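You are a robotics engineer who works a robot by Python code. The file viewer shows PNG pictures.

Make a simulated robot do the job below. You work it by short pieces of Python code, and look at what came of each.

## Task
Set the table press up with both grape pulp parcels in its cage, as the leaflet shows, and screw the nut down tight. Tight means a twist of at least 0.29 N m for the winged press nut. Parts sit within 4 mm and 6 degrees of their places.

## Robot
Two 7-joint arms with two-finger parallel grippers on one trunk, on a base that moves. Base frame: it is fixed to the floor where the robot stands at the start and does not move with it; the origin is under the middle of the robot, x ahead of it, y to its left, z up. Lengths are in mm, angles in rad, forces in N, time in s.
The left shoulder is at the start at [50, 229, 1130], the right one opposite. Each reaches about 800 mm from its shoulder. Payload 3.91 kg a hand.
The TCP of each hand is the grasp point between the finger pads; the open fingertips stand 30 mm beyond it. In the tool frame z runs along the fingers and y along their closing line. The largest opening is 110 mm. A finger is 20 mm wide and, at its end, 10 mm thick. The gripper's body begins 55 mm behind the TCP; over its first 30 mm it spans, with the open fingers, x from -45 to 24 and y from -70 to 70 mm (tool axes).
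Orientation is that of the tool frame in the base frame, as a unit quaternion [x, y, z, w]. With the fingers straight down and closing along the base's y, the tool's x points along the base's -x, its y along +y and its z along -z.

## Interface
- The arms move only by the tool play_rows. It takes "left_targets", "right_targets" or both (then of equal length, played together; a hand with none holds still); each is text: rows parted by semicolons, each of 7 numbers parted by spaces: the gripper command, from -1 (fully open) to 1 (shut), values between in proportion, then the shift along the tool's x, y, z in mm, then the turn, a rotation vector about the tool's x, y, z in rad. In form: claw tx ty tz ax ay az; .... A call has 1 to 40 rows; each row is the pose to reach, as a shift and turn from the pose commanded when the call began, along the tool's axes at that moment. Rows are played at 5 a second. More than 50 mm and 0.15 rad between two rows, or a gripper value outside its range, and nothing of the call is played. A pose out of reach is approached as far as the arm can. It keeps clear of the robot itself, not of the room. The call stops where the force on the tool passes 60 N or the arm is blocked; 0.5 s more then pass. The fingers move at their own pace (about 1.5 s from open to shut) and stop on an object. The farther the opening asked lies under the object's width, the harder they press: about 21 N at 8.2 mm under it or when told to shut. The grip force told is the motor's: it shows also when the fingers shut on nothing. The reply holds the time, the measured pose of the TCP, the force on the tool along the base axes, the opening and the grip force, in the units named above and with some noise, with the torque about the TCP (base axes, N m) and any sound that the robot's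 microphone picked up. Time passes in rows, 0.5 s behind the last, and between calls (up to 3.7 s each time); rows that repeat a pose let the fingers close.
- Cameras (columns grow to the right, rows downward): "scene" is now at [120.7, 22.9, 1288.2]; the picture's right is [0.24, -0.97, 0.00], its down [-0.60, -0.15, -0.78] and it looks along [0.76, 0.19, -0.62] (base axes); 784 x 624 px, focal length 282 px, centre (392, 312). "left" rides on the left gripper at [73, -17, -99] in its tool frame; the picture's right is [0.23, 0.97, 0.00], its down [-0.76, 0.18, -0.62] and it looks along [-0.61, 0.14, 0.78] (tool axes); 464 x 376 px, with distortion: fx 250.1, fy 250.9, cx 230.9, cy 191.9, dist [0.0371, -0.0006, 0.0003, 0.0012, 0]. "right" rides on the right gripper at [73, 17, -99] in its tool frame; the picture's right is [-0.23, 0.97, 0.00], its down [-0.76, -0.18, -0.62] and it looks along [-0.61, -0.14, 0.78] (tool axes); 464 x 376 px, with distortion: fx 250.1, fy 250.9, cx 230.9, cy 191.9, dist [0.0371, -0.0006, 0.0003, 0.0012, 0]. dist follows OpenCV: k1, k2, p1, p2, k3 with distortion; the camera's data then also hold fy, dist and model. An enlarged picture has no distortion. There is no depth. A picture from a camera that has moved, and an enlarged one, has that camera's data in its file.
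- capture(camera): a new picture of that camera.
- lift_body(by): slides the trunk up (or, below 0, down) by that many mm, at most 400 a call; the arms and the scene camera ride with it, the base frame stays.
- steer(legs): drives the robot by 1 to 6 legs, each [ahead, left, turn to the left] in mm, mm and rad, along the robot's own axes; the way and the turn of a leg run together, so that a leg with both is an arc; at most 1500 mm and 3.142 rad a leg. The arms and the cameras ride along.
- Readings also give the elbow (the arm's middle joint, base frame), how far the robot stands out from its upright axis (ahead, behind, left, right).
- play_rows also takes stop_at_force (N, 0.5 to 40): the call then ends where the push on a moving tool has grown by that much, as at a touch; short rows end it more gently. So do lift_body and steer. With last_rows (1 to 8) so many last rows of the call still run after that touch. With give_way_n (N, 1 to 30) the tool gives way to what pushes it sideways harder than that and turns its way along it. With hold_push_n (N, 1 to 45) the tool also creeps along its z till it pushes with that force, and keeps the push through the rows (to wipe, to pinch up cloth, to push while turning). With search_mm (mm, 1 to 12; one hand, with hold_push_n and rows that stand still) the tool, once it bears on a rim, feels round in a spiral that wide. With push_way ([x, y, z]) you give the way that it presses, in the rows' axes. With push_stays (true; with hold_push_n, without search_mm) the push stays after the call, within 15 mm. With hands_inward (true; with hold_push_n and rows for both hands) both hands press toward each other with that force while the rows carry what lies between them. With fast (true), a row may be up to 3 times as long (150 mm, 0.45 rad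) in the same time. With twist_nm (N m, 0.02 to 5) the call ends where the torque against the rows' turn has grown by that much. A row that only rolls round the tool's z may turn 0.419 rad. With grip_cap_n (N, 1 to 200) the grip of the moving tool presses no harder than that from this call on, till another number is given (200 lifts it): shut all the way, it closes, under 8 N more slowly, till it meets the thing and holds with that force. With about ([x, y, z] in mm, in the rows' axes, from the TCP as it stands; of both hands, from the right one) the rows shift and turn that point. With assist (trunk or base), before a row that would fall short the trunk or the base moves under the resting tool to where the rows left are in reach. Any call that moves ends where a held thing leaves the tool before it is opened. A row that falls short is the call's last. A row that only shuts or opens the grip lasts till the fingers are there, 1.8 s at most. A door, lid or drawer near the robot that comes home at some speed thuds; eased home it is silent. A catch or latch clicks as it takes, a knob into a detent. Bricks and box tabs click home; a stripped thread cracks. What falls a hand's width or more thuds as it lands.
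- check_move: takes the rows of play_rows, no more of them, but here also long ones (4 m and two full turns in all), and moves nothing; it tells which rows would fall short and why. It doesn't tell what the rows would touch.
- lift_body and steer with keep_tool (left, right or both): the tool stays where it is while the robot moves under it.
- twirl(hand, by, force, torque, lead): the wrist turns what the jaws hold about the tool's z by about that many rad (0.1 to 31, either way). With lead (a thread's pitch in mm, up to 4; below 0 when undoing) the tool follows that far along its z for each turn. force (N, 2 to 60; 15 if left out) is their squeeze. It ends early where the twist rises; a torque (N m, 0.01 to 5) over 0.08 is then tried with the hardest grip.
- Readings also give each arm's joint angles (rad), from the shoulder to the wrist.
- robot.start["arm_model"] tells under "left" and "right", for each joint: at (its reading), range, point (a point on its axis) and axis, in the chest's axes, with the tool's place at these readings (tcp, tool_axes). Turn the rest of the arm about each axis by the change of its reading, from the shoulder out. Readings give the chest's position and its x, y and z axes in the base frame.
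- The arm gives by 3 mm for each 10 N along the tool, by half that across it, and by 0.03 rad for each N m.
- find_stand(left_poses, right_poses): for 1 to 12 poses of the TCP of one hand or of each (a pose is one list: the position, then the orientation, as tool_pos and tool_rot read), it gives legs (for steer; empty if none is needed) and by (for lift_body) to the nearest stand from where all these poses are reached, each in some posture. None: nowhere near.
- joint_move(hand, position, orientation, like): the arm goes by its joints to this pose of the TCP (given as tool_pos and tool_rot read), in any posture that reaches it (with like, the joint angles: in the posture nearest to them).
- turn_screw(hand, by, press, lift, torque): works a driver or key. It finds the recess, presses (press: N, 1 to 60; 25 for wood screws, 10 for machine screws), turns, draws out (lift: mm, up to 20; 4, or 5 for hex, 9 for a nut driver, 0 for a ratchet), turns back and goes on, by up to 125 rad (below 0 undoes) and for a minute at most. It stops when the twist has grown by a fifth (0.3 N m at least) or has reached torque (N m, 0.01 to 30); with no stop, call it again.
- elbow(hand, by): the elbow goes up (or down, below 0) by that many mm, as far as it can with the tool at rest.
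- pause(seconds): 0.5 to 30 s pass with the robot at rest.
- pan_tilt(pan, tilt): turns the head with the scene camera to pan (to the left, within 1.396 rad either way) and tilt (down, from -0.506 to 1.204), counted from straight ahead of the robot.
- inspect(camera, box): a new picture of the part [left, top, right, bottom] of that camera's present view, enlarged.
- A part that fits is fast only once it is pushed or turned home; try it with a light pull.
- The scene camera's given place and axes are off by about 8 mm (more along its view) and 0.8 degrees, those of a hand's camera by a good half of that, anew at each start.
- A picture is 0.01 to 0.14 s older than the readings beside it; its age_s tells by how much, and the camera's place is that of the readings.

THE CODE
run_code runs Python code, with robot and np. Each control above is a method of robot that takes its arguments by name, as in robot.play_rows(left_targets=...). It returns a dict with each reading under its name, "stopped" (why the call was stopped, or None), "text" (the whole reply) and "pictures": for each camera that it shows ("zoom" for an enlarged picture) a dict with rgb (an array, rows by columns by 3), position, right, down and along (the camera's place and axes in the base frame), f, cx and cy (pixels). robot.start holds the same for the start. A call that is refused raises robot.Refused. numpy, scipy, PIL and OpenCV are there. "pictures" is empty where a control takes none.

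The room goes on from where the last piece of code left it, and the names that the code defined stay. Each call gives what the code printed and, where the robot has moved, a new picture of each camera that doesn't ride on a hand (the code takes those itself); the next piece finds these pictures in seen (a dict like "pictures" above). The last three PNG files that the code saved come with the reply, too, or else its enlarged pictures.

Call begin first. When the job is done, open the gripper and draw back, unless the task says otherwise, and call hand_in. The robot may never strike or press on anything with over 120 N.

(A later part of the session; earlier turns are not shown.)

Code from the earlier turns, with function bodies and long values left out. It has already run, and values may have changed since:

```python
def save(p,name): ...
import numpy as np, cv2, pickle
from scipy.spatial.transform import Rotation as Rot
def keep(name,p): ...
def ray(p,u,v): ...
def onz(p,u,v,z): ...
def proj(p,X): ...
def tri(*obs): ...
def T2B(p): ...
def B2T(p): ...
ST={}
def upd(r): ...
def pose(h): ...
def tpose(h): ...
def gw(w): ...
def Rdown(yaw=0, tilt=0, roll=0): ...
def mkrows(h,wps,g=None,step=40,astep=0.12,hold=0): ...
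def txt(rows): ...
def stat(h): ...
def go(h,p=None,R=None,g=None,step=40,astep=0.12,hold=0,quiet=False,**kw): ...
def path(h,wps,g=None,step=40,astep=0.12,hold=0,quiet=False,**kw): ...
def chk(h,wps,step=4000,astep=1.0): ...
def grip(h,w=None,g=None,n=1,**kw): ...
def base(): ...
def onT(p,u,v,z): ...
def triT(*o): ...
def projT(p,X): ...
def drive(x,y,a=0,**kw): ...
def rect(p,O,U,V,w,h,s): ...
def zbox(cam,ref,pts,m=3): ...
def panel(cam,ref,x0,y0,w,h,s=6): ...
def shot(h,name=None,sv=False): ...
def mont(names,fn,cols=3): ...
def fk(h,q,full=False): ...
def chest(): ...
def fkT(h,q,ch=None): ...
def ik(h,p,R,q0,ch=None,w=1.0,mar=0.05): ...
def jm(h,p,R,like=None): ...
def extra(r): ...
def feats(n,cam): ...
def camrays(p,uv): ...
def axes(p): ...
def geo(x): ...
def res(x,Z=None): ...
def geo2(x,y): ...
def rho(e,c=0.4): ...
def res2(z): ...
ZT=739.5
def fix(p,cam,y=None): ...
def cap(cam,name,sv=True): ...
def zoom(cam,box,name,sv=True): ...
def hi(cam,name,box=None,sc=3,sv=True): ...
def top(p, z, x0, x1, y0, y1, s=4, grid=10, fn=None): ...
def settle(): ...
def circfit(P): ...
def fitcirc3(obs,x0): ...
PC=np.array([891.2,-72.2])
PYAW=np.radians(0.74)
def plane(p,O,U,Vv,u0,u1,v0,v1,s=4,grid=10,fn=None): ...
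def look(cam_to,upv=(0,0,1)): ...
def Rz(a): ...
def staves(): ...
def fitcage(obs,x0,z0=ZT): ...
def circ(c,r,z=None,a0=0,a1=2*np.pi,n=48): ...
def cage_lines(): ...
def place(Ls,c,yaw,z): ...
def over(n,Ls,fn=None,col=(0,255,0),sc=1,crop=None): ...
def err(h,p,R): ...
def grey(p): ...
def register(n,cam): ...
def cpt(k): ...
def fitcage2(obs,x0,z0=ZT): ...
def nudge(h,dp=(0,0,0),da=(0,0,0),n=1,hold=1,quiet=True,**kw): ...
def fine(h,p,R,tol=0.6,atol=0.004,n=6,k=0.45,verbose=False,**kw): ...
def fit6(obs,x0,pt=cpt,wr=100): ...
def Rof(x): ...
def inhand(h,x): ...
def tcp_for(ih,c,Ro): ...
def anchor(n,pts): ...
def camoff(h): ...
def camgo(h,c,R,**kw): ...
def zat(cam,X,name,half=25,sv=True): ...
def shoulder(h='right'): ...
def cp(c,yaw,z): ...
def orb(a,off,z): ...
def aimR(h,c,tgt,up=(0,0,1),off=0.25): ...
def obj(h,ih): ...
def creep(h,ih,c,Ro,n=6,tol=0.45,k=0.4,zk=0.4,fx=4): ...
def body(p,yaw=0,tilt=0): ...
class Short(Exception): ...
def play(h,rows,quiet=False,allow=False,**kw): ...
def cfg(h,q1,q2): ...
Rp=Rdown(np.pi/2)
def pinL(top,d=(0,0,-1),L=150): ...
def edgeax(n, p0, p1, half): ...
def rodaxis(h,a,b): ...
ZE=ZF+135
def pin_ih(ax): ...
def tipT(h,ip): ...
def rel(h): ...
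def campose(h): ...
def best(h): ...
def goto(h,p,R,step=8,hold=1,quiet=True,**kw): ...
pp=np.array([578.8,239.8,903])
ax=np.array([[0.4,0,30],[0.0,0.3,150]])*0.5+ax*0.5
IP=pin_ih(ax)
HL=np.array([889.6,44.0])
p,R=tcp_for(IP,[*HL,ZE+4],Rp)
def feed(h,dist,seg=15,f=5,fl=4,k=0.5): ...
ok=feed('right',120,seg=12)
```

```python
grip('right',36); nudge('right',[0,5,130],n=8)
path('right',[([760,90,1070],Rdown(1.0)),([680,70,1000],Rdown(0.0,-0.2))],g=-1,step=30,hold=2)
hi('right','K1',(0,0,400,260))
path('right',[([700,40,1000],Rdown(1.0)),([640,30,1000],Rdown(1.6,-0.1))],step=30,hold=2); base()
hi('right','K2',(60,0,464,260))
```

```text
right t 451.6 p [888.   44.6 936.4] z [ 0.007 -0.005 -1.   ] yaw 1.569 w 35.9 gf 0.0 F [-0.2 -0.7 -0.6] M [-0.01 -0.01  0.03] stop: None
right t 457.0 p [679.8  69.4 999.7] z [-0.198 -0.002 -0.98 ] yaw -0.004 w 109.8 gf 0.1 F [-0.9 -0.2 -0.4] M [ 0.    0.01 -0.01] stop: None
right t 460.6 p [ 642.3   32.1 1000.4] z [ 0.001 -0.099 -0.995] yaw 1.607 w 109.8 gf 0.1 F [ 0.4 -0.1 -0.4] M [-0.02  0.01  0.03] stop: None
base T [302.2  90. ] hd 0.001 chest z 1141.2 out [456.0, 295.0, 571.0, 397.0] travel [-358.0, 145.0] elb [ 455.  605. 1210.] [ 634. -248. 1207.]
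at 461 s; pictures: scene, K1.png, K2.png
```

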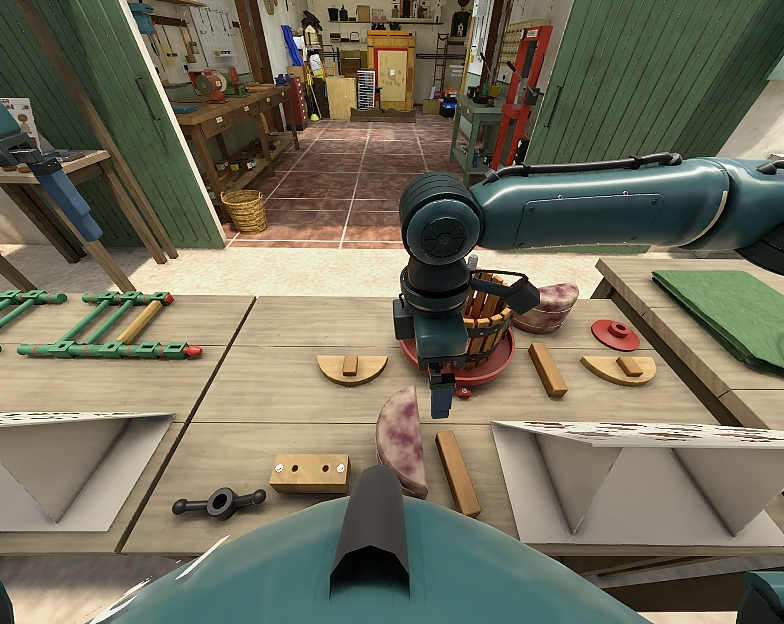

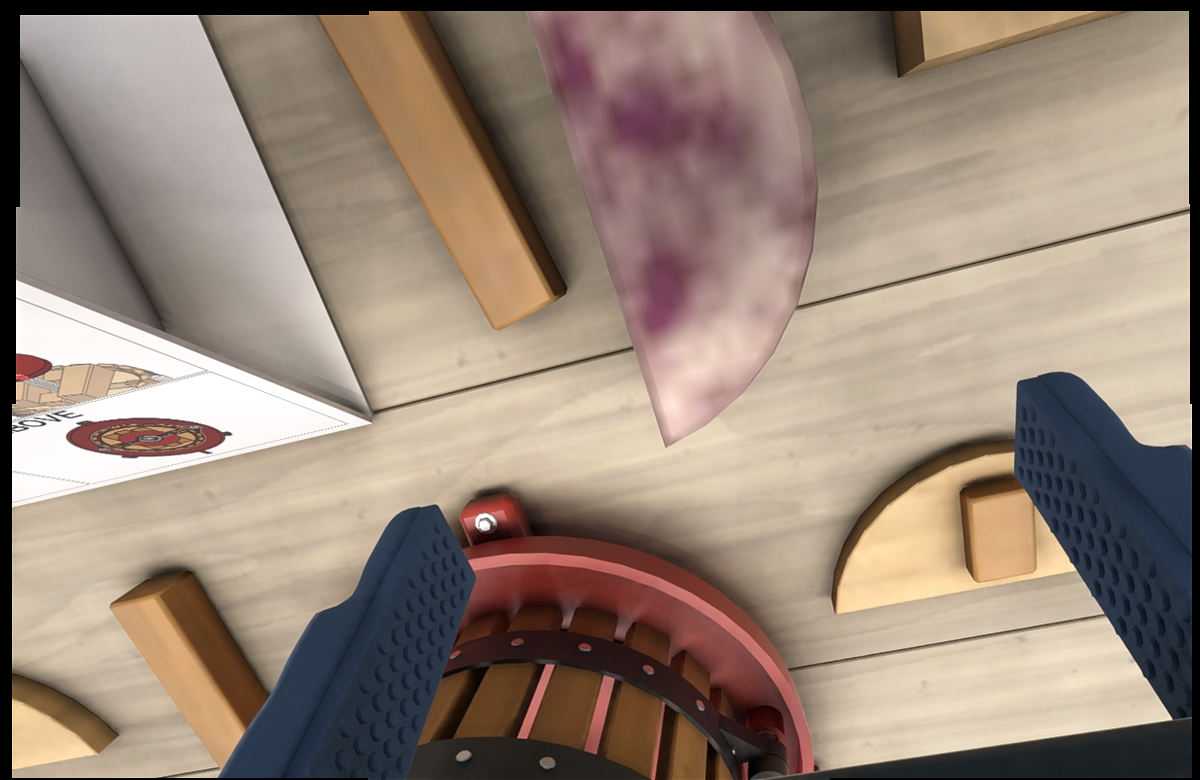

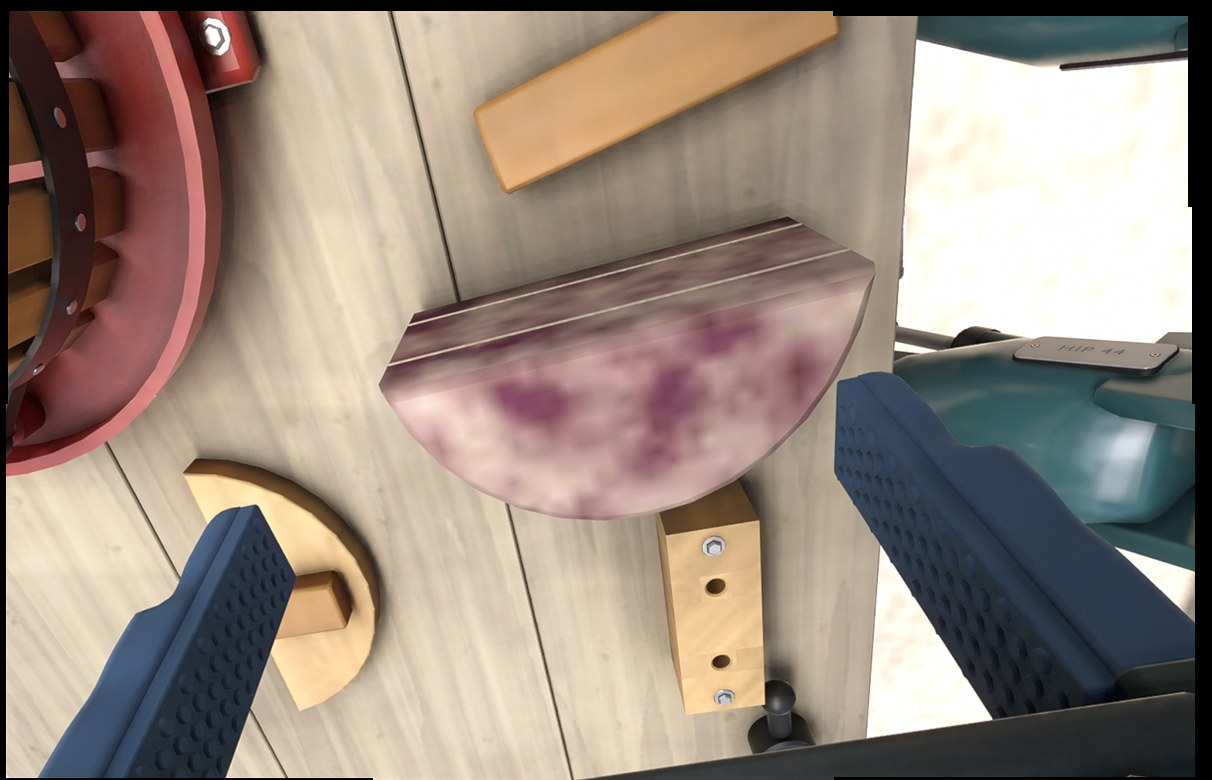

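```python
print('shoulder corner',triT(('K1',667,447),('K2',380,385)))
print('bottom corners',onT('K2',415,314,ZT),onT('K2',789,218,ZT))
print('spot',triT(('K1',662,285),('K2',533,402)),triT(('K1',652,117),('K2',668,400)))
print('top corner',triT(('K1',672,432),('K2',390,402)))
print('block',triT(('K1',498,328),('K2',475,110)),triT(('K1',557,297),('K2',509,193)))
print('board corner',triT(('K1',836,612),('K2',184,472)))
top('K2',852,510,710,30,140,s=4,fn='a.png'); top('K1',852,510,710,30,140,s=4,fn='b.png')
im=top('lc9',755,750,850,80,280,s=4); im2=top('lc17',755,750,850,80,280,s=4); im3=top('lc17',772,750,850,80,280,s=4); mont([im,im2,im3],'c.png',2)
```

```text
shoulder corner (array([699.679,  41.613, 846.437]), [0.8, 0.8])
bottom corners [701.128  43.993 739.5  ] [528.826  35.49  739.5  ]
spot (array([646.218,  54.649, 854.643]), [0.3, 0.3]) (array([600.848,  63.18 , 853.196]), [0.1, 0.1])
top corner (array([694.464,  45.781, 853.327]), [0.9, 0.9])
block (array([653.879, -30.911, 767.316]), [0.7, 0.7]) (array([647.04 ,  -0.77 , 768.552]), [1.1, 1.1])
board corner (array([834.838,  93.547, 757.968]), [0.4, 0.4])
at 461 s; pictures: a.png, b.png, c.png
```

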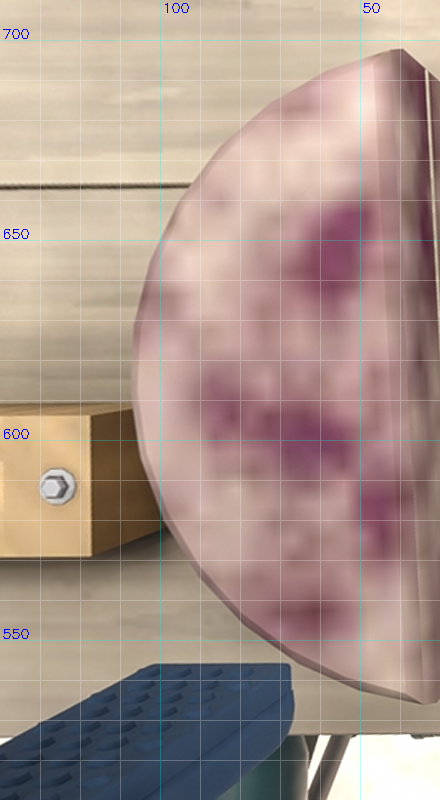

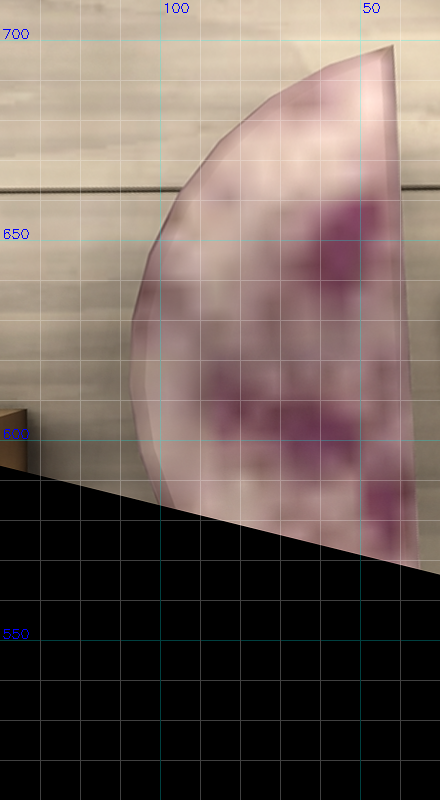

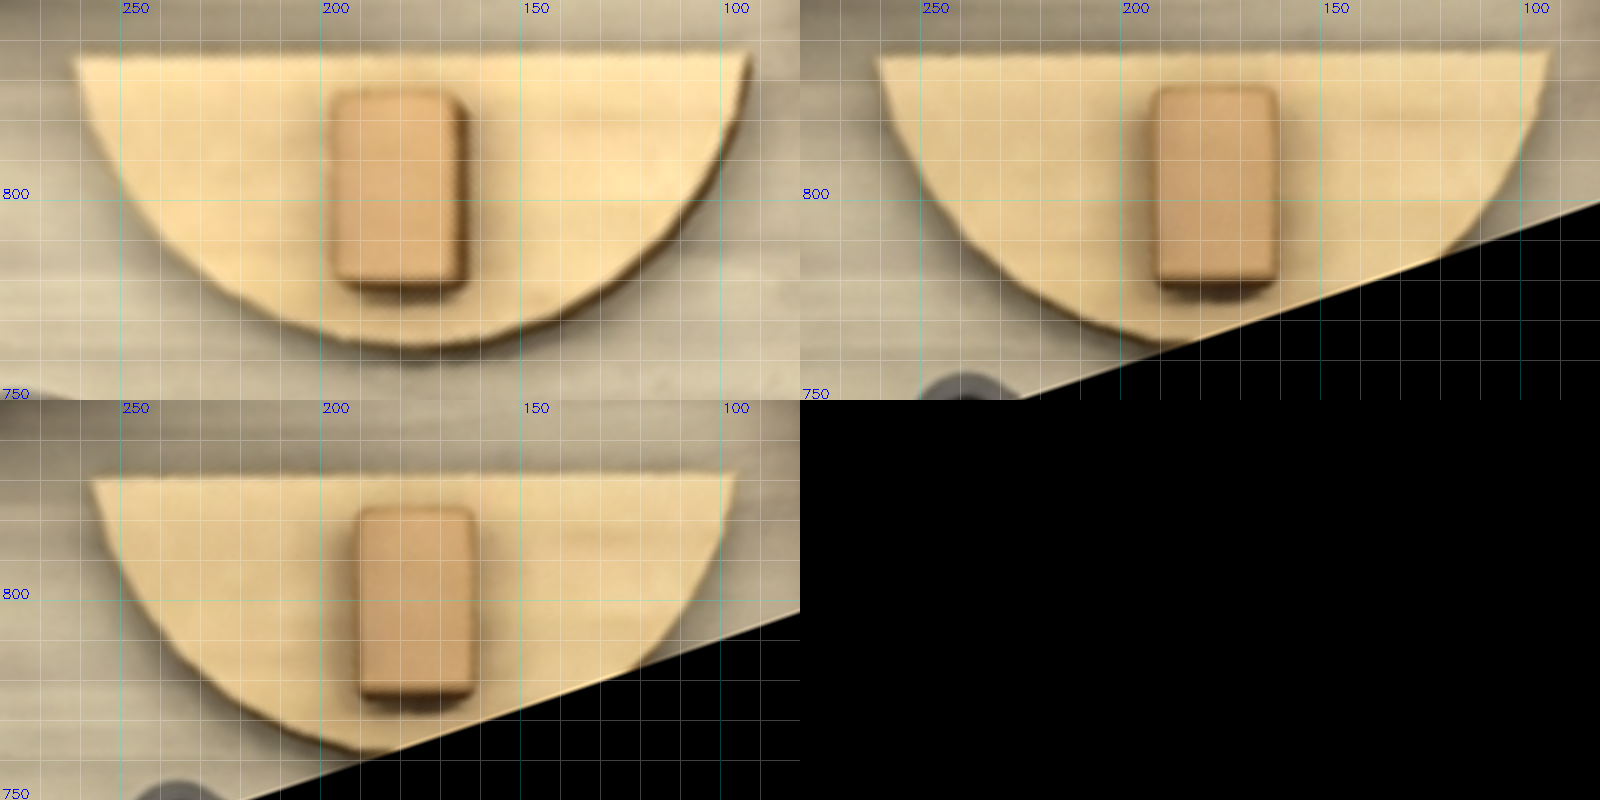

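```python
def seg_lines(R=86,f=14.5,zs=(0,107),extra=()):
    a=np.arccos(f/R); Ls=[]
    for z in zs:
        c=circ([0,0,z],R,None,-a,a,24); Ls.append(np.vstack([c,c[:1]]))
    for s in(-1,1): Ls.append(np.array([[f,s*R*np.sin(a),zs[0]],[f,s*R*np.sin(a),zs[-1]]]))
    return Ls
PA1=np.array([616.0,24.0]); YA1=np.radians(92.7)   # apex direction
Ls=place(seg_lines(),PA1,YA1,ZT)
mont([over('K1',Ls,crop=(450,0,900,500)),over('K2',Ls,crop=(350,150,950,600))],'m.png',2)
SC=23.5
gp=np.r_[PA1+Rz(YA1)[:2,:2]@[49.8,-SC],ZT+114-22+30]; Rg=Rdown(YA1-np.pi/2); print(gp)
go('right',gp+[0,0,60],Rg,g=gw(95),step=25,hold=2); cap('right','a')
```

```text
[637.128  74.852 861.5  ]
right t 463.9 p [636.4  73.8 921.8] z [ 0.     0.006 -1.   ] yaw 0.042 w 95.3 gf 0.0 F [0.1 0.1 0.6] M [ 0.01  0.03 -0.01] stop: None
at 464 s; pictures: scene, m.png, a.png
```

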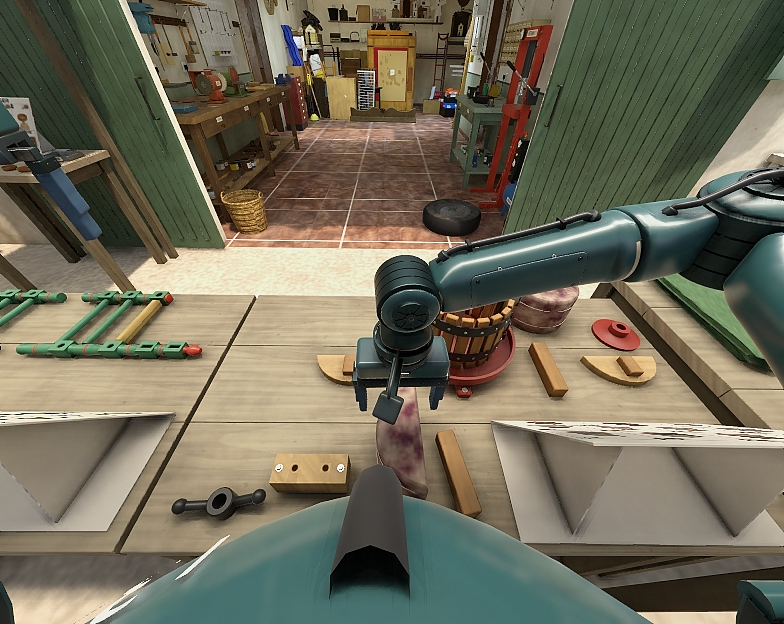

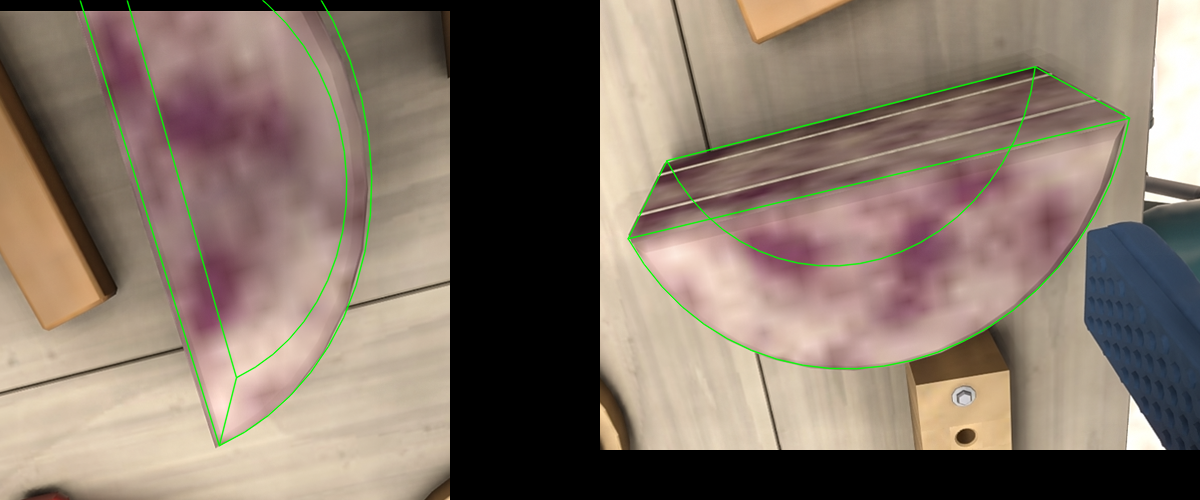

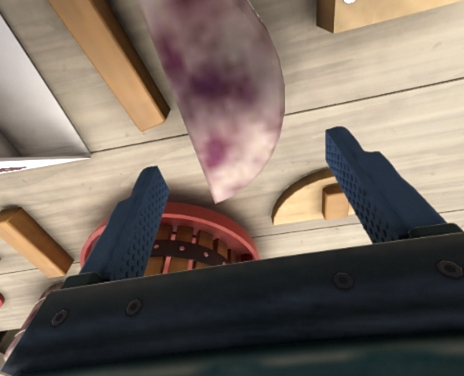

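```python
goto('right',gp,Rg,stop_at_force=4)
grip('right',g=1); settle(); stat('right'); hi('right','K3',(100,0,400,260),sc=2,sv=False); PG,RGm=best('right')
nudge('right',[0,0,10],n=5,hold=4,quiet=False); upd(robot.pause(seconds=2)); print(B2T(ST['right_mean force'])); stat('right')
hi('right','K4',(100,0,400,260),sc=2,sv=False); mont(['K3','K4'],'m.png',2)
```

```text
goto right [639.4  75.2 861.3] err [-2.3 -0.3  0.2] [ 0.004  0.003 -0.005] F [ 0.3 -0.2  0.5]
right t 468.1 p [639.6  73.3 861.9] z [ 0.004 -0.006 -1.   ] yaw 0.054 w 69.5 gf 20.9 F [-0.7 -3.4  0.3] M [-0.08 -0.01  0.07] stop: None
right t 468.6 p [639.6  73.2 861.9] z [ 0.004 -0.004 -1.   ] yaw 0.056 w 69.5 gf 21.1 F [ 1.2 -2.4  1.5] M [-0.09 -0.    0.07] stop: None
right t 470.5 p [638.3  75.7 873. ] z [ 0.006 -0.004 -1.   ] yaw 0.054 w 69.5 gf 20.9 F [-0.1  0.4 -9.9] M [ 0.07 -0.25  0.  ] stop: None
[ 0.141 -0.007 -9.86 ]
right t 472.5 p [638.4  75.5 872.7] z [ 0.002 -0.006 -1.   ] yaw 0.051 w 69.5 gf 20.9 F [ 0.2 -0.5 -9.6] M [ 0.1  -0.27  0.03] stop: None
at 473 s; pictures: scene, m.png
```

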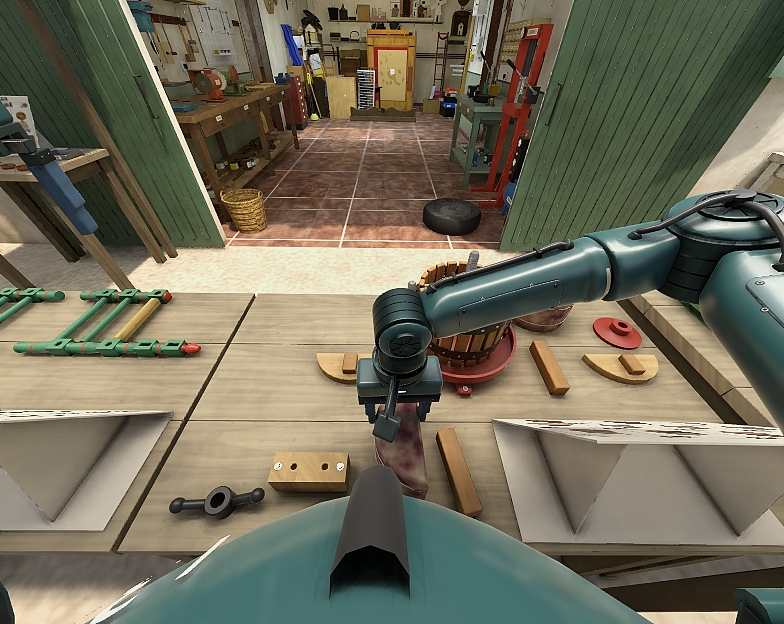

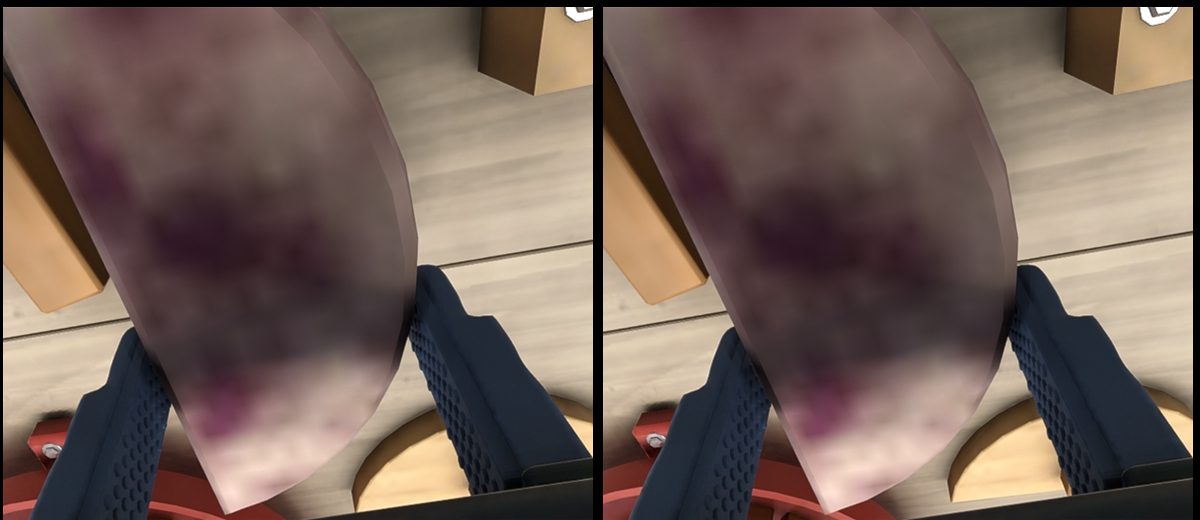

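```python
Ro=Rz(YA1); ihp=RGm.T@(np.r_[PA1,ZT]-PG); print(ihp); ihp[1]=-49.5
IA=(ihp,RGm.T@Ro)
nudge('right',[0,0,200],n=16,hold=0); 
p,R=tcp_for(IA,[*(PC+Rz(PYAW)[:2,:2]@[-30,0]),950],Rz(np.pi+PYAW)); print(p)
path('right',[([720,30,1075],Rdown(0.8)),(p+[-40,0,3],R)],step=12,astep=0.06,hold=1)
p,R=tcp_for(IA,[*(PC+Rz(PYAW)[:2,:2]@[-1,0]),932],Rz(np.pi+PYAW)); goto('right',p+[-5,0,12],R,step=8); goto('right',p,R,step=3,stop_at_force=3)
hi('right','K4',(100,0,400,260),sc=2,sv=False); hi('scene','K5',(395,180,545,350),sc=4,sv=False)
def objL(h,ih,Ls):
    p,R=best(h); return [(R@(ih[1]@L.T+ih[0][:,None])).T+p for L in Ls]
Ls=objL('right',IA,seg_lines())
mont([over('K4',Ls),over('K5',Ls)],'m.png',2); stat('right')
```

```text
[ 26.571 -47.251 122.527]
[ 810.576  -47.552 1072.39 ]
right t 482.0 p [ 769.2  -46.1 1075.7] z [ 0.005  0.004 -1.   ] yaw 1.583 w 69.5 gf 20.7 F [ -0.4  -0.5 -11.4] M [0.25 0.08 0.03] stop: None
  goto right [ 835.4  -47.1 1065. ] err [-0.8 -0.1  1.4] [ 0.003 -0.001  0.   ] F [ -1.    0.6 -10.3]
  goto right [ 838.4  -47.5 1055.5] err [ 1.2  0.4 -1.1] [-0.005  0.003 -0.009] F [ 0.1  0.2 -9.9]
right t 486.0 p [ 839.   -46.7 1055.5] z [ 0.009  0.011 -1.   ] yaw 1.599 w 69.5 gf 21.6 F [ 0.1  0.2 -9.9] M [ 0.21  0.07 -0.03] stop: None
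at 486 s; pictures: scene, m.png
```

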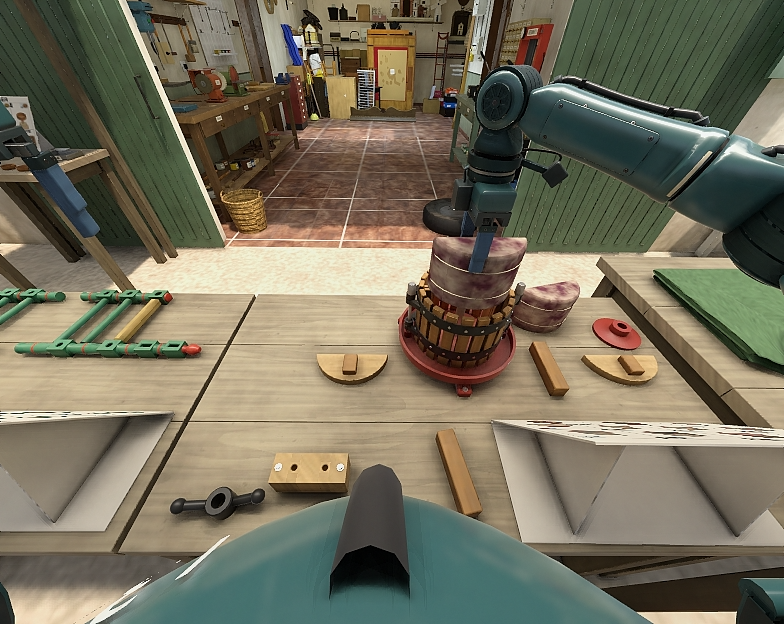

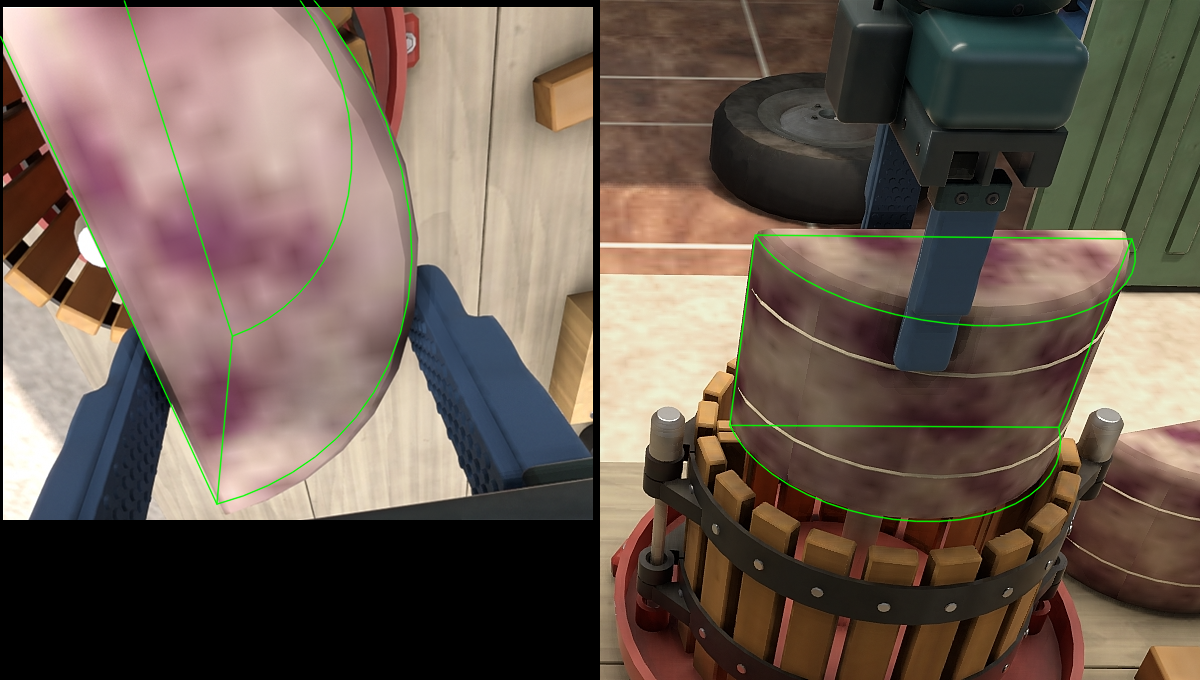

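```python
nudge('right',[1.2,-1.0,0],[0,0,-0.008],hold=1)
ok=feed('right',96,seg=12,f=4)
print(best('right')[0]); hi('right','K4',(60,0,400,260),sc=2,sv=False); hi('scene','K5',(395,220,545,370),sc=4,sv=False); mont(['K4','K5'],'m.png',2)
```

```text
12 [ 839.8  -48.4 1043.9] [ 0.1  0.3 -9.8] [0.23 0.07 0.  ]
24 [ 839.5  -47.8 1031.2] [ 0.3  0.3 -9.8] [ 0.25  0.07 -0.03]
36 [ 840.3  -48.2 1018. ] [ 0.1 -0.4 -9.9] [ 0.23  0.08 -0.01]
48 [ 841.1  -48.8 1005.9] [ 0.5  0.3 -9.8] [0.24 0.05 0.01]
60 [839.9 -47.6 995.5] [ 0.   0.2 -9.9] [0.23 0.03 0.03]
72 [840.9 -48.5 982.6] [ 0.1 -0.1 -9.8] [0.28 0.03 0.  ]
84 [839.8 -47.6 972. ] [ 0.6 -0.2 -9.8] [ 0.24  0.09 -0.04]
96 [838.6 -48.3 958.4] [ 0.3  0.1 -9.7] [0.25 0.02 0.03]
[838.864 -47.743 958.173]
at 498 s; pictures: scene, m.png
```

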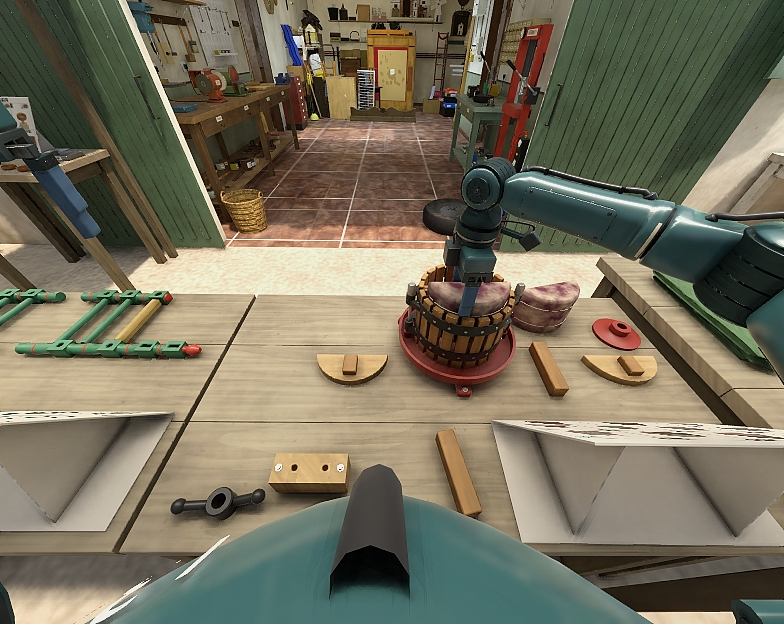

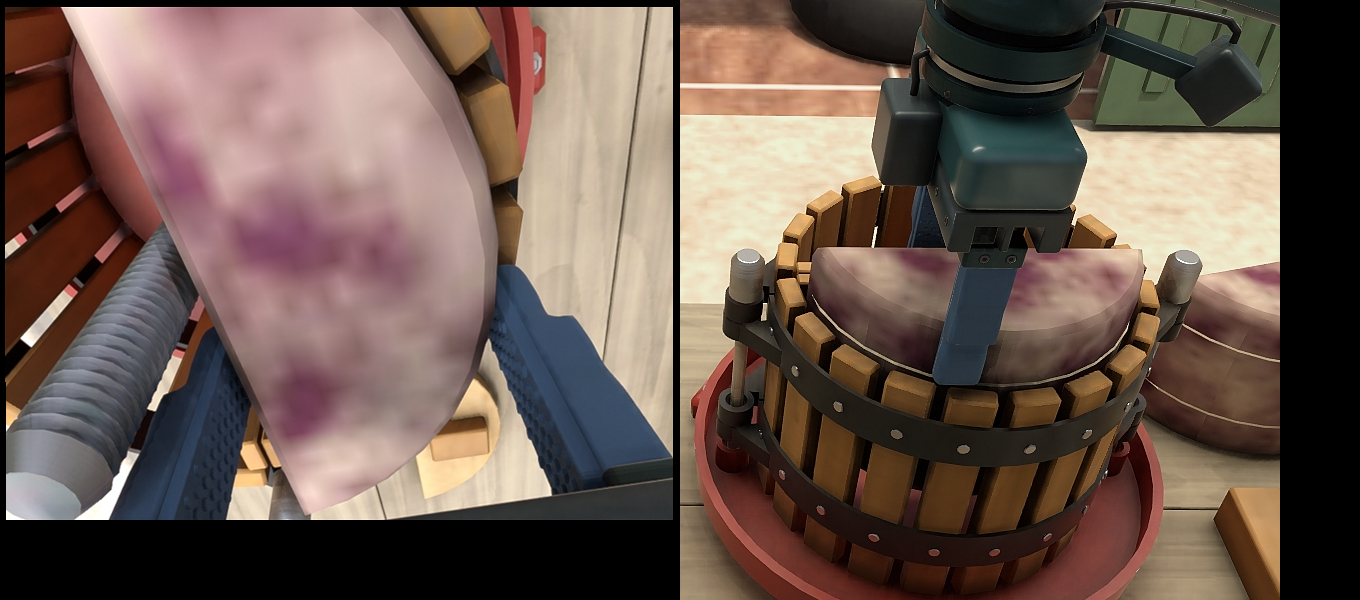

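```python
feed('right',6,seg=3,f=3)
r=grip('right',80); print(r['text'][-200:])
nudge('right',[0,2,120],n=8,quiet=False)
camgo('right',[905,-72,1200],Rdown(1.6,-0.25),g=-1,hold=2); hi('right','K6',(100,0,370,220),sc=3,sv=False)
top('K6',881,770,1010,-200,60,s=3.5,fn='a.png'); hi('scene','K5',(395,240,545,390),sc=4)
```

```text
3 [840.1 -48.3 955.8] [ -0.3  -0.2 -10.2] [ 0.23  0.05 -0.03]
6 [840.6 -49.7 951.4] [  0.4   0.3 -10.4] [ 0.21  0.05 -0.01]
right t 501.2 p [841.6 -47.9 951.4] z [ 0.005  0.007 -1.   ] yaw 1.590 w 80.5 gf 0.1 F [-0.4 -0.2 -0.8] M [-0.02  0.   -0.02] stop: None
ds out: [599.0, 295.0, 572.0, 422.0]
chest position: [273.7, 146.2, 1142.1]
chest axes: [[0.9807, 0.1957, 0.0], [-0.1957, 0.9807, 0.0], [0.0, 0.0, 1.0]]
head pan, tilt: [-0.002, 0.749]
stops so far: 2
right t 503.2 p [ 839.   -46.9 1072.5] z [ 0.005  0.007 -1.   ] yaw 1.590 w 80.5 gf 0.0 F [-0.1 -0.1 -0.3] M [-0.    0.03 -0.01] stop: None
right t 504.8 p [ 918.   -19.4 1088.4] z [ 0.007 -0.247 -0.969] yaw 1.601 w 110.0 gf 0.1 F [ 0.6 -0.1  0. ] M [-0.01  0.    0.02] stop: None
at 505 s; pictures: scene, a.png, K5.png
```

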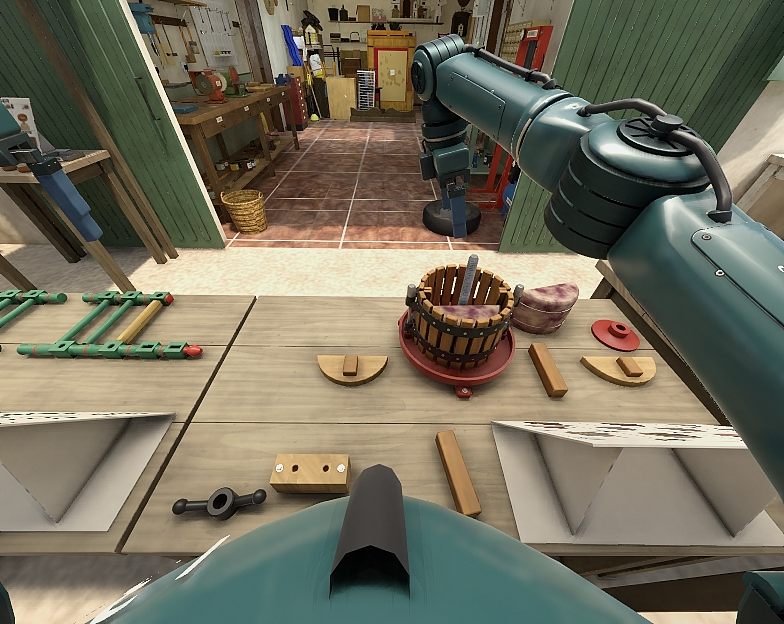

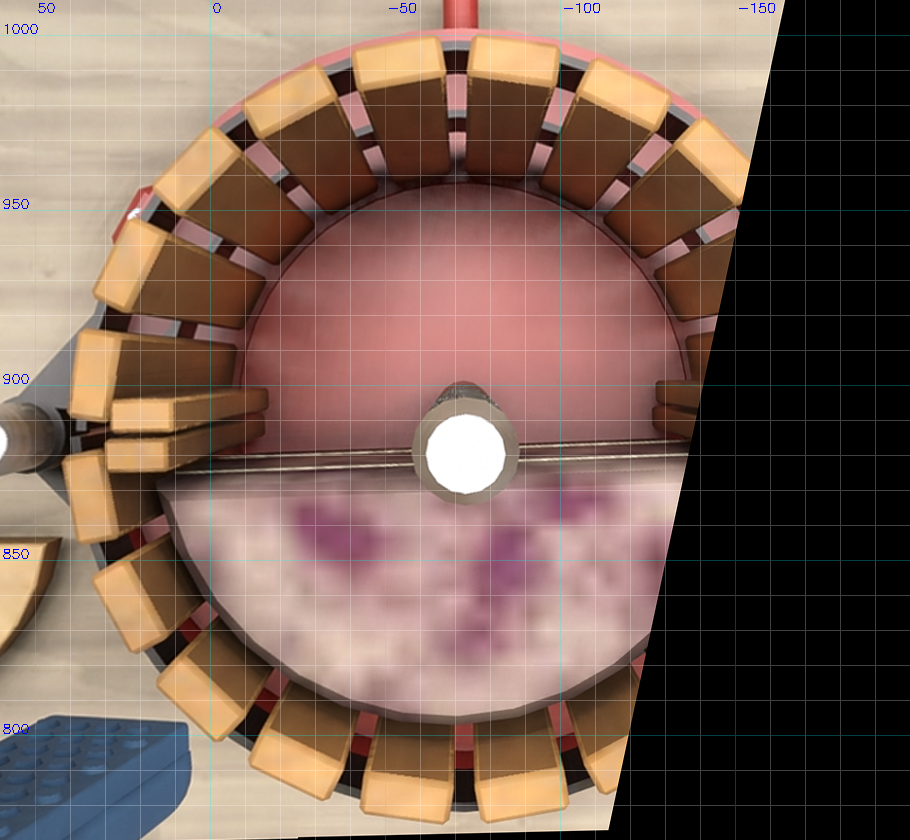

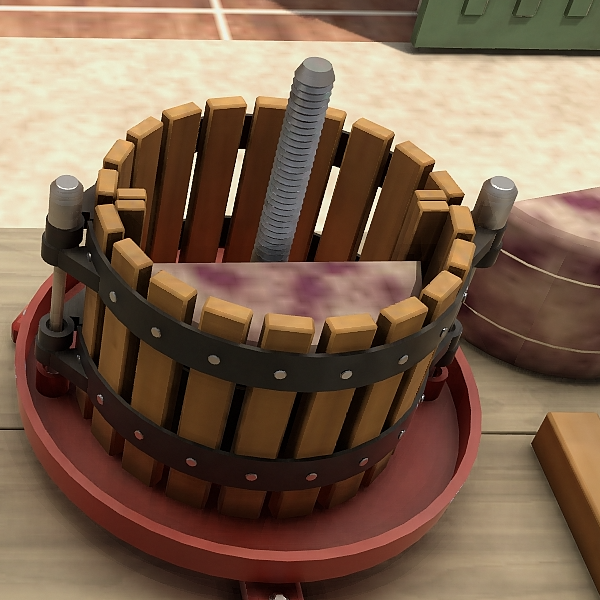

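```python
print(onT('Q1',986,483,846.5),onT('Q1',766,702,846.5))
go('right',*body([470,-150,1150],0.8)); go('left',*body([360,330,1160],0.4)); print(ST['left_joint angles'],ST['right_joint angles'])
drive(195,70,0); upd(robot.lift_body(by=45)); drive(195,70,1.0); drive(200,-110,1.0,stop_at_force=10); drive(213,-110,1.0,stop_at_force=10)
upd(robot.pan_tilt(pan=-1.1,tilt=0.7)); print(shoulder()); stat('right'); stat('left'); print(ST['right_joint angles'])
```

```text
[ 976.56  -235.934  846.5  ] [1024.238 -398.709  846.5  ]
right t 506.6 p [ 771.3  -58.9 1149.4] z [ 0.005  0.004 -1.   ] yaw 0.797 w 110.0 gf 0.1 F [ 0.   0.6 -0.2] M [0.01 0.04 0.02] stop: None
left t 507.6 p [ 662.5  421.2 1160.1] z [-0.002 -0.002 -1.   ] yaw 0.404 w 109.9 gf 0.0 F [0.1 0.4 0.9] M [ 0.04 -0.01 -0.03] stop: None
[2.229, 1.176, -1.66, 1.881, -1.148, 1.979, -1.96] [2.056, 0.572, -1.642, 1.504, 1.969, -1.785, 0.166]
base T [302.2  90. ] hd 0.001 chest z 1142.6 out [530.0, 295.0, 571.0, 444.0] travel [-361.0, 142.0] elb [ 455.  598. 1224.] [ 589. -286. 1266.]
stop: None
base T [192.7  71.3] hd 0.008 chest z 1140.9 out [530.0, 295.0, 571.0, 445.0] travel [-361.0, 142.0] elb [ 350.  580. 1224.] [ 483. -309. 1267.]
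base T [192.2  71.2] hd 0.008 chest z 1187.0 out [530.0, 295.0, 571.0, 445.0] travel [-406.0, 97.0] elb [ 347.  579. 1269.] [ 486. -307. 1313.]
stop: None
base T [195.1  68.6] hd 0.981 chest z 1186.5 out [530.0, 295.0, 572.0, 444.0] travel [-406.0, 97.0] elb [-141.  487. 1268.] [ 671.  101. 1312.]
base T [195.1  68.6] hd 0.981 chest z 1186.5 out [530.0, 295.0, 572.0, 444.0] travel [-406.0, 97.0] elb [-141.  487. 1268.] [ 671.  101. 1312.]
stop: None
base T [ 198.1 -107.9] hd 1.005 chest z 1186.2 out [530.0, 295.0, 571.0, 445.0] travel [-406.0, 97.0] elb [-143.  294. 1269.] [ 678.  -70. 1313.]
base T [ 198.1 -107.9] hd 1.005 chest z 1186.2 out [530.0, 295.0, 571.0, 445.0] travel [-406.0, 97.0] elb [-143.  294. 1269.] [ 678.  -70. 1313.]
stop: None
base T [ 214.9 -113.5] hd 0.998 chest z 1186.0 out [530.0, 295.0, 571.0, 445.0] travel [-406.0, 97.0] elb [-124.  297. 1268.] [ 694.  -75. 1311.]
[ 434.635 -195.851 1186.   ]
right t 521.0 p [ 598.   202.2 1194.6] z [-0.001  0.001 -1.   ] yaw 1.795 w 110.0 gf 0.1 F [ 0.5  0.  -0.7] M [0.04 0.   0.01] stop: None
left t 521.0 p [ 135.9  372.7 1206.2] z [ 0.001 -0.004 -1.   ] yaw 1.398 w 109.9 gf 0.0 F [-0.  -0.2 -0.7] M [-0.05  0.03  0.02] stop: None
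[2.056, 0.572, -1.641, 1.504, 1.969, -1.787, 0.166]
at 521 s; pictures: scene
```

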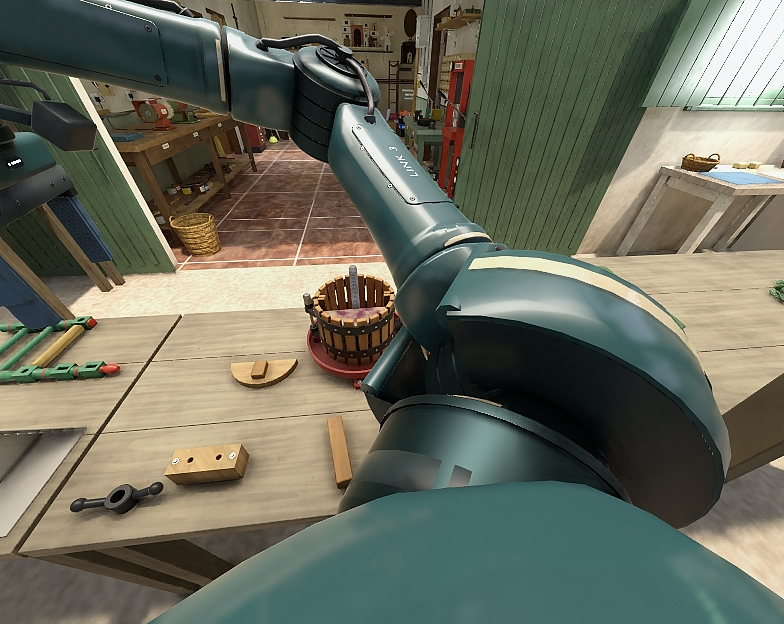

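```python
PA2=np.array([1014.3,-313.2]); YA2=np.radians(196.3)
gp=np.r_[PA2+Rz(YA2)[:2,:2]@[49.8,-SC],ZT+114-22+30]; Rg=Rdown(YA2-np.pi/2); print(gp)
tp=np.r_[PC+Rz(PYAW)[:2,:2]@[49.5,-SC],952]
chk('right',[([800,0,1150],Rg),([930,-290,1080],Rg),(gp,Rg),(gp+[0,0,215],Rg),([960,-290,1080],Rdown(0.2)),([975,-260,1080],Rdown(-1.2)),(tp+[15,0,125],Rdown(-np.pi/2)),(tp,None)])
path('right',[([800,0,1150],Rg),([930,-280,1080],Rg)],g=gw(95),step=25,hold=1); base(); print(ST['right_joint angles'])
```

```text
[ 959.906 -304.622  861.5  ]
right hand would fall short: row 9, 10 (row 9: joint 7 at its end (1 is at the shoulder); short by 27.0 mm and 0.977 rad; another posture of the arm reaches the last pose; with assist the robot looks for a place from which the rows are in reach)
right t 526.6 p [ 930.3 -283.3 1080.6] z [-0.     0.006 -1.   ] yaw 1.850 w 95.1 gf 0.0 F [ 0.1 -0.9  0.6] M [-0.02  0.    0.02] stop: None
base T [ 214.9 -113.5] hd 0.998 chest z 1180.4 out [415.0, 295.0, 570.0, 760.0] travel [-406.0, 97.0] elb [-125.  296. 1266.] [ 670. -394. 1163.]
[1.983, 1.773, -1.56, 1.29, 1.368, -1.939, -1.374]
at 527 s; pictures: scene
```

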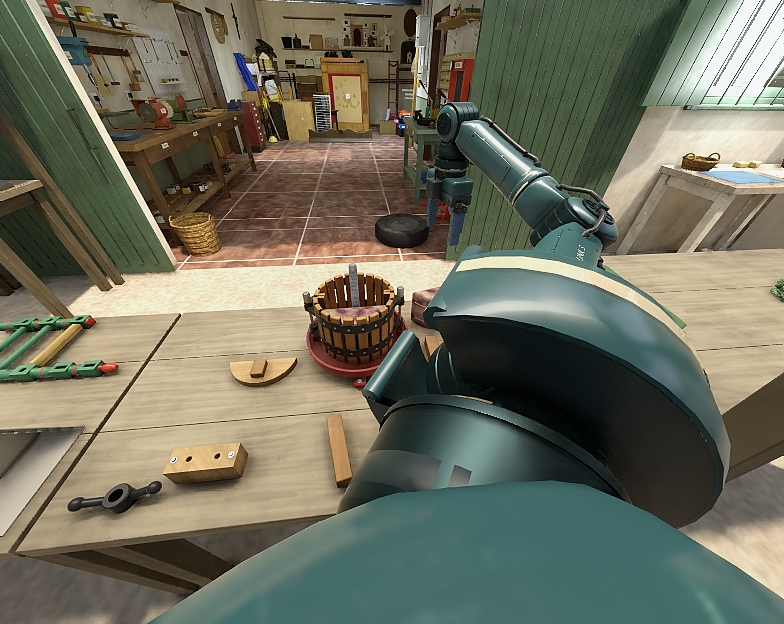

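```python
go('right',gp+[0,0,110],Rg,step=20,hold=2); base(); print(ST['right_joint angles'])
hi('right','K4',(20,0,400,260),sc=2,sv=False)
Ls=place(seg_lines(),PA2,YA2,ZT); mont([over('K4',Ls),over('Q1',Ls,crop=(650,300,1100,760))],'m.png',2)
```

```text
right t 528.2 p [ 958.3 -304.3  969.7] z [ 0.001  0.001 -1.   ] yaw 1.859 w 95.1 gf 0.2 F [-0.7 -0.3 -0.3] M [ 0.04 -0.01  0.01] stop: None
base T [ 214.9 -113.5] hd 0.998 chest z 1180.5 out [414.0, 295.0, 570.0, 794.0] travel [-401.0, 102.0] elb [-125.  296. 1266.] [ 674. -395. 1166.]
[1.845, 1.768, -1.831, 1.141, 1.518, -1.557, -1.478]
at 528 s; pictures: scene, m.png
```

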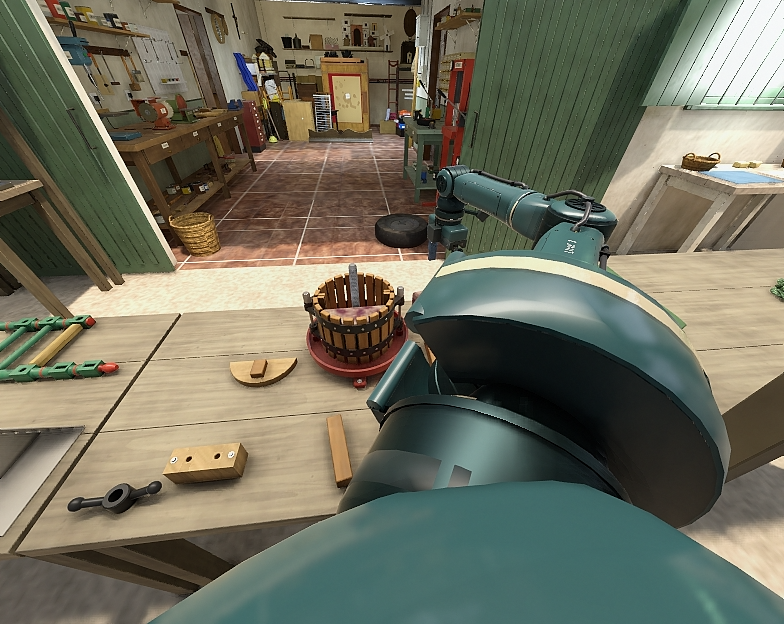

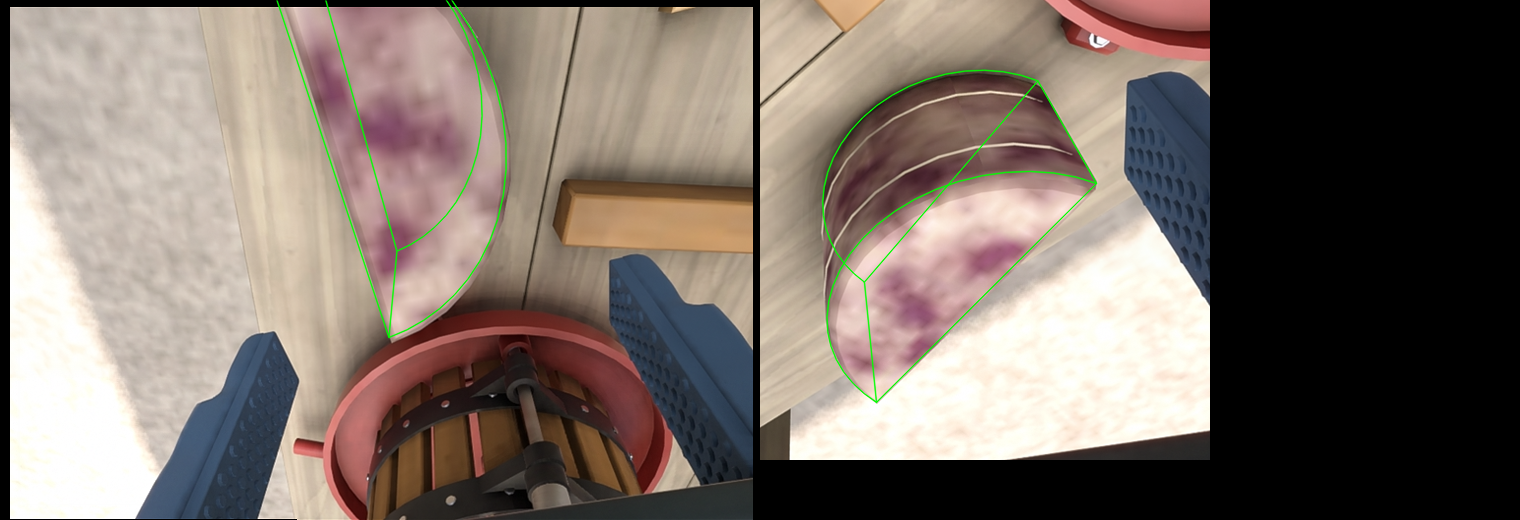

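```python
PA2=PA2+[-1.5,1.0]; gp=np.r_[PA2+Rz(YA2)[:2,:2]@[49.8,-25],ZT+114-22+30]
goto('right',gp+[0,0,45],Rg,step=15); goto('right',gp,Rg,stop_at_force=4); base()
grip('right',g=1); settle(); stat('right'); PG,RGm=best('right'); hi('right','K7',(100,0,400,260),sc=2,sv=False)
nudge('right',[0,0,10],n=5,hold=4,quiet=False); upd(robot.pause(seconds=1.5)); print(B2T(ST['right_mean force']))
hi('right','K4',(100,0,400,260),sc=2,sv=False); mont(['K3','K7','K4'],'m.png',3); print(RGm.T@(np.r_[PA2,ZT]-PG))
```

```text
goto right [ 958.3 -302.4  905.9] err [-0.3  0.2  0.6] [-0.001  0.001 -0.003] F [0.2 0.4 0.2]
  goto right [ 958.5 -304.7  862.1] err [-0.5  2.6 -0.6] [0.009 0.    0.   ] F [-0.2 -0.3  0.2]
base T [ 214.9 -113.5] hd 0.998 chest z 1180.4 out [414.0, 295.0, 570.0, 795.0] travel [-401.0, 102.0] elb [-125.  296. 1266.] [ 688. -372. 1168.]
right t 533.1 p [ 959.7 -303.1  863.7] z [-0.002 -0.009 -1.   ] yaw 1.855 w 69.9 gf 21.6 F [ 0.9 -0.6  0.9] M [ 0.14 -0.05  0.18] stop: None
right t 533.6 p [ 959.7 -303.1  863.7] z [-0.002 -0.009 -1.   ] yaw 1.855 w 69.9 gf 21.3 F [-0.6 -1.   0.3] M [ 0.12 -0.05  0.19] stop: None
right t 536.3 p [ 957.4 -304.1  872.6] z [ 0.    -0.006 -1.   ] yaw 1.852 w 69.9 gf 20.9 F [-0.5  0.4 -9.3] M [ 0.22  0.1  -0.01] stop: None
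[-0.027 -0.035 -9.74 ]
[ 22.259 -49.358 123.019]
at 538 s; pictures: scene, m.png
```

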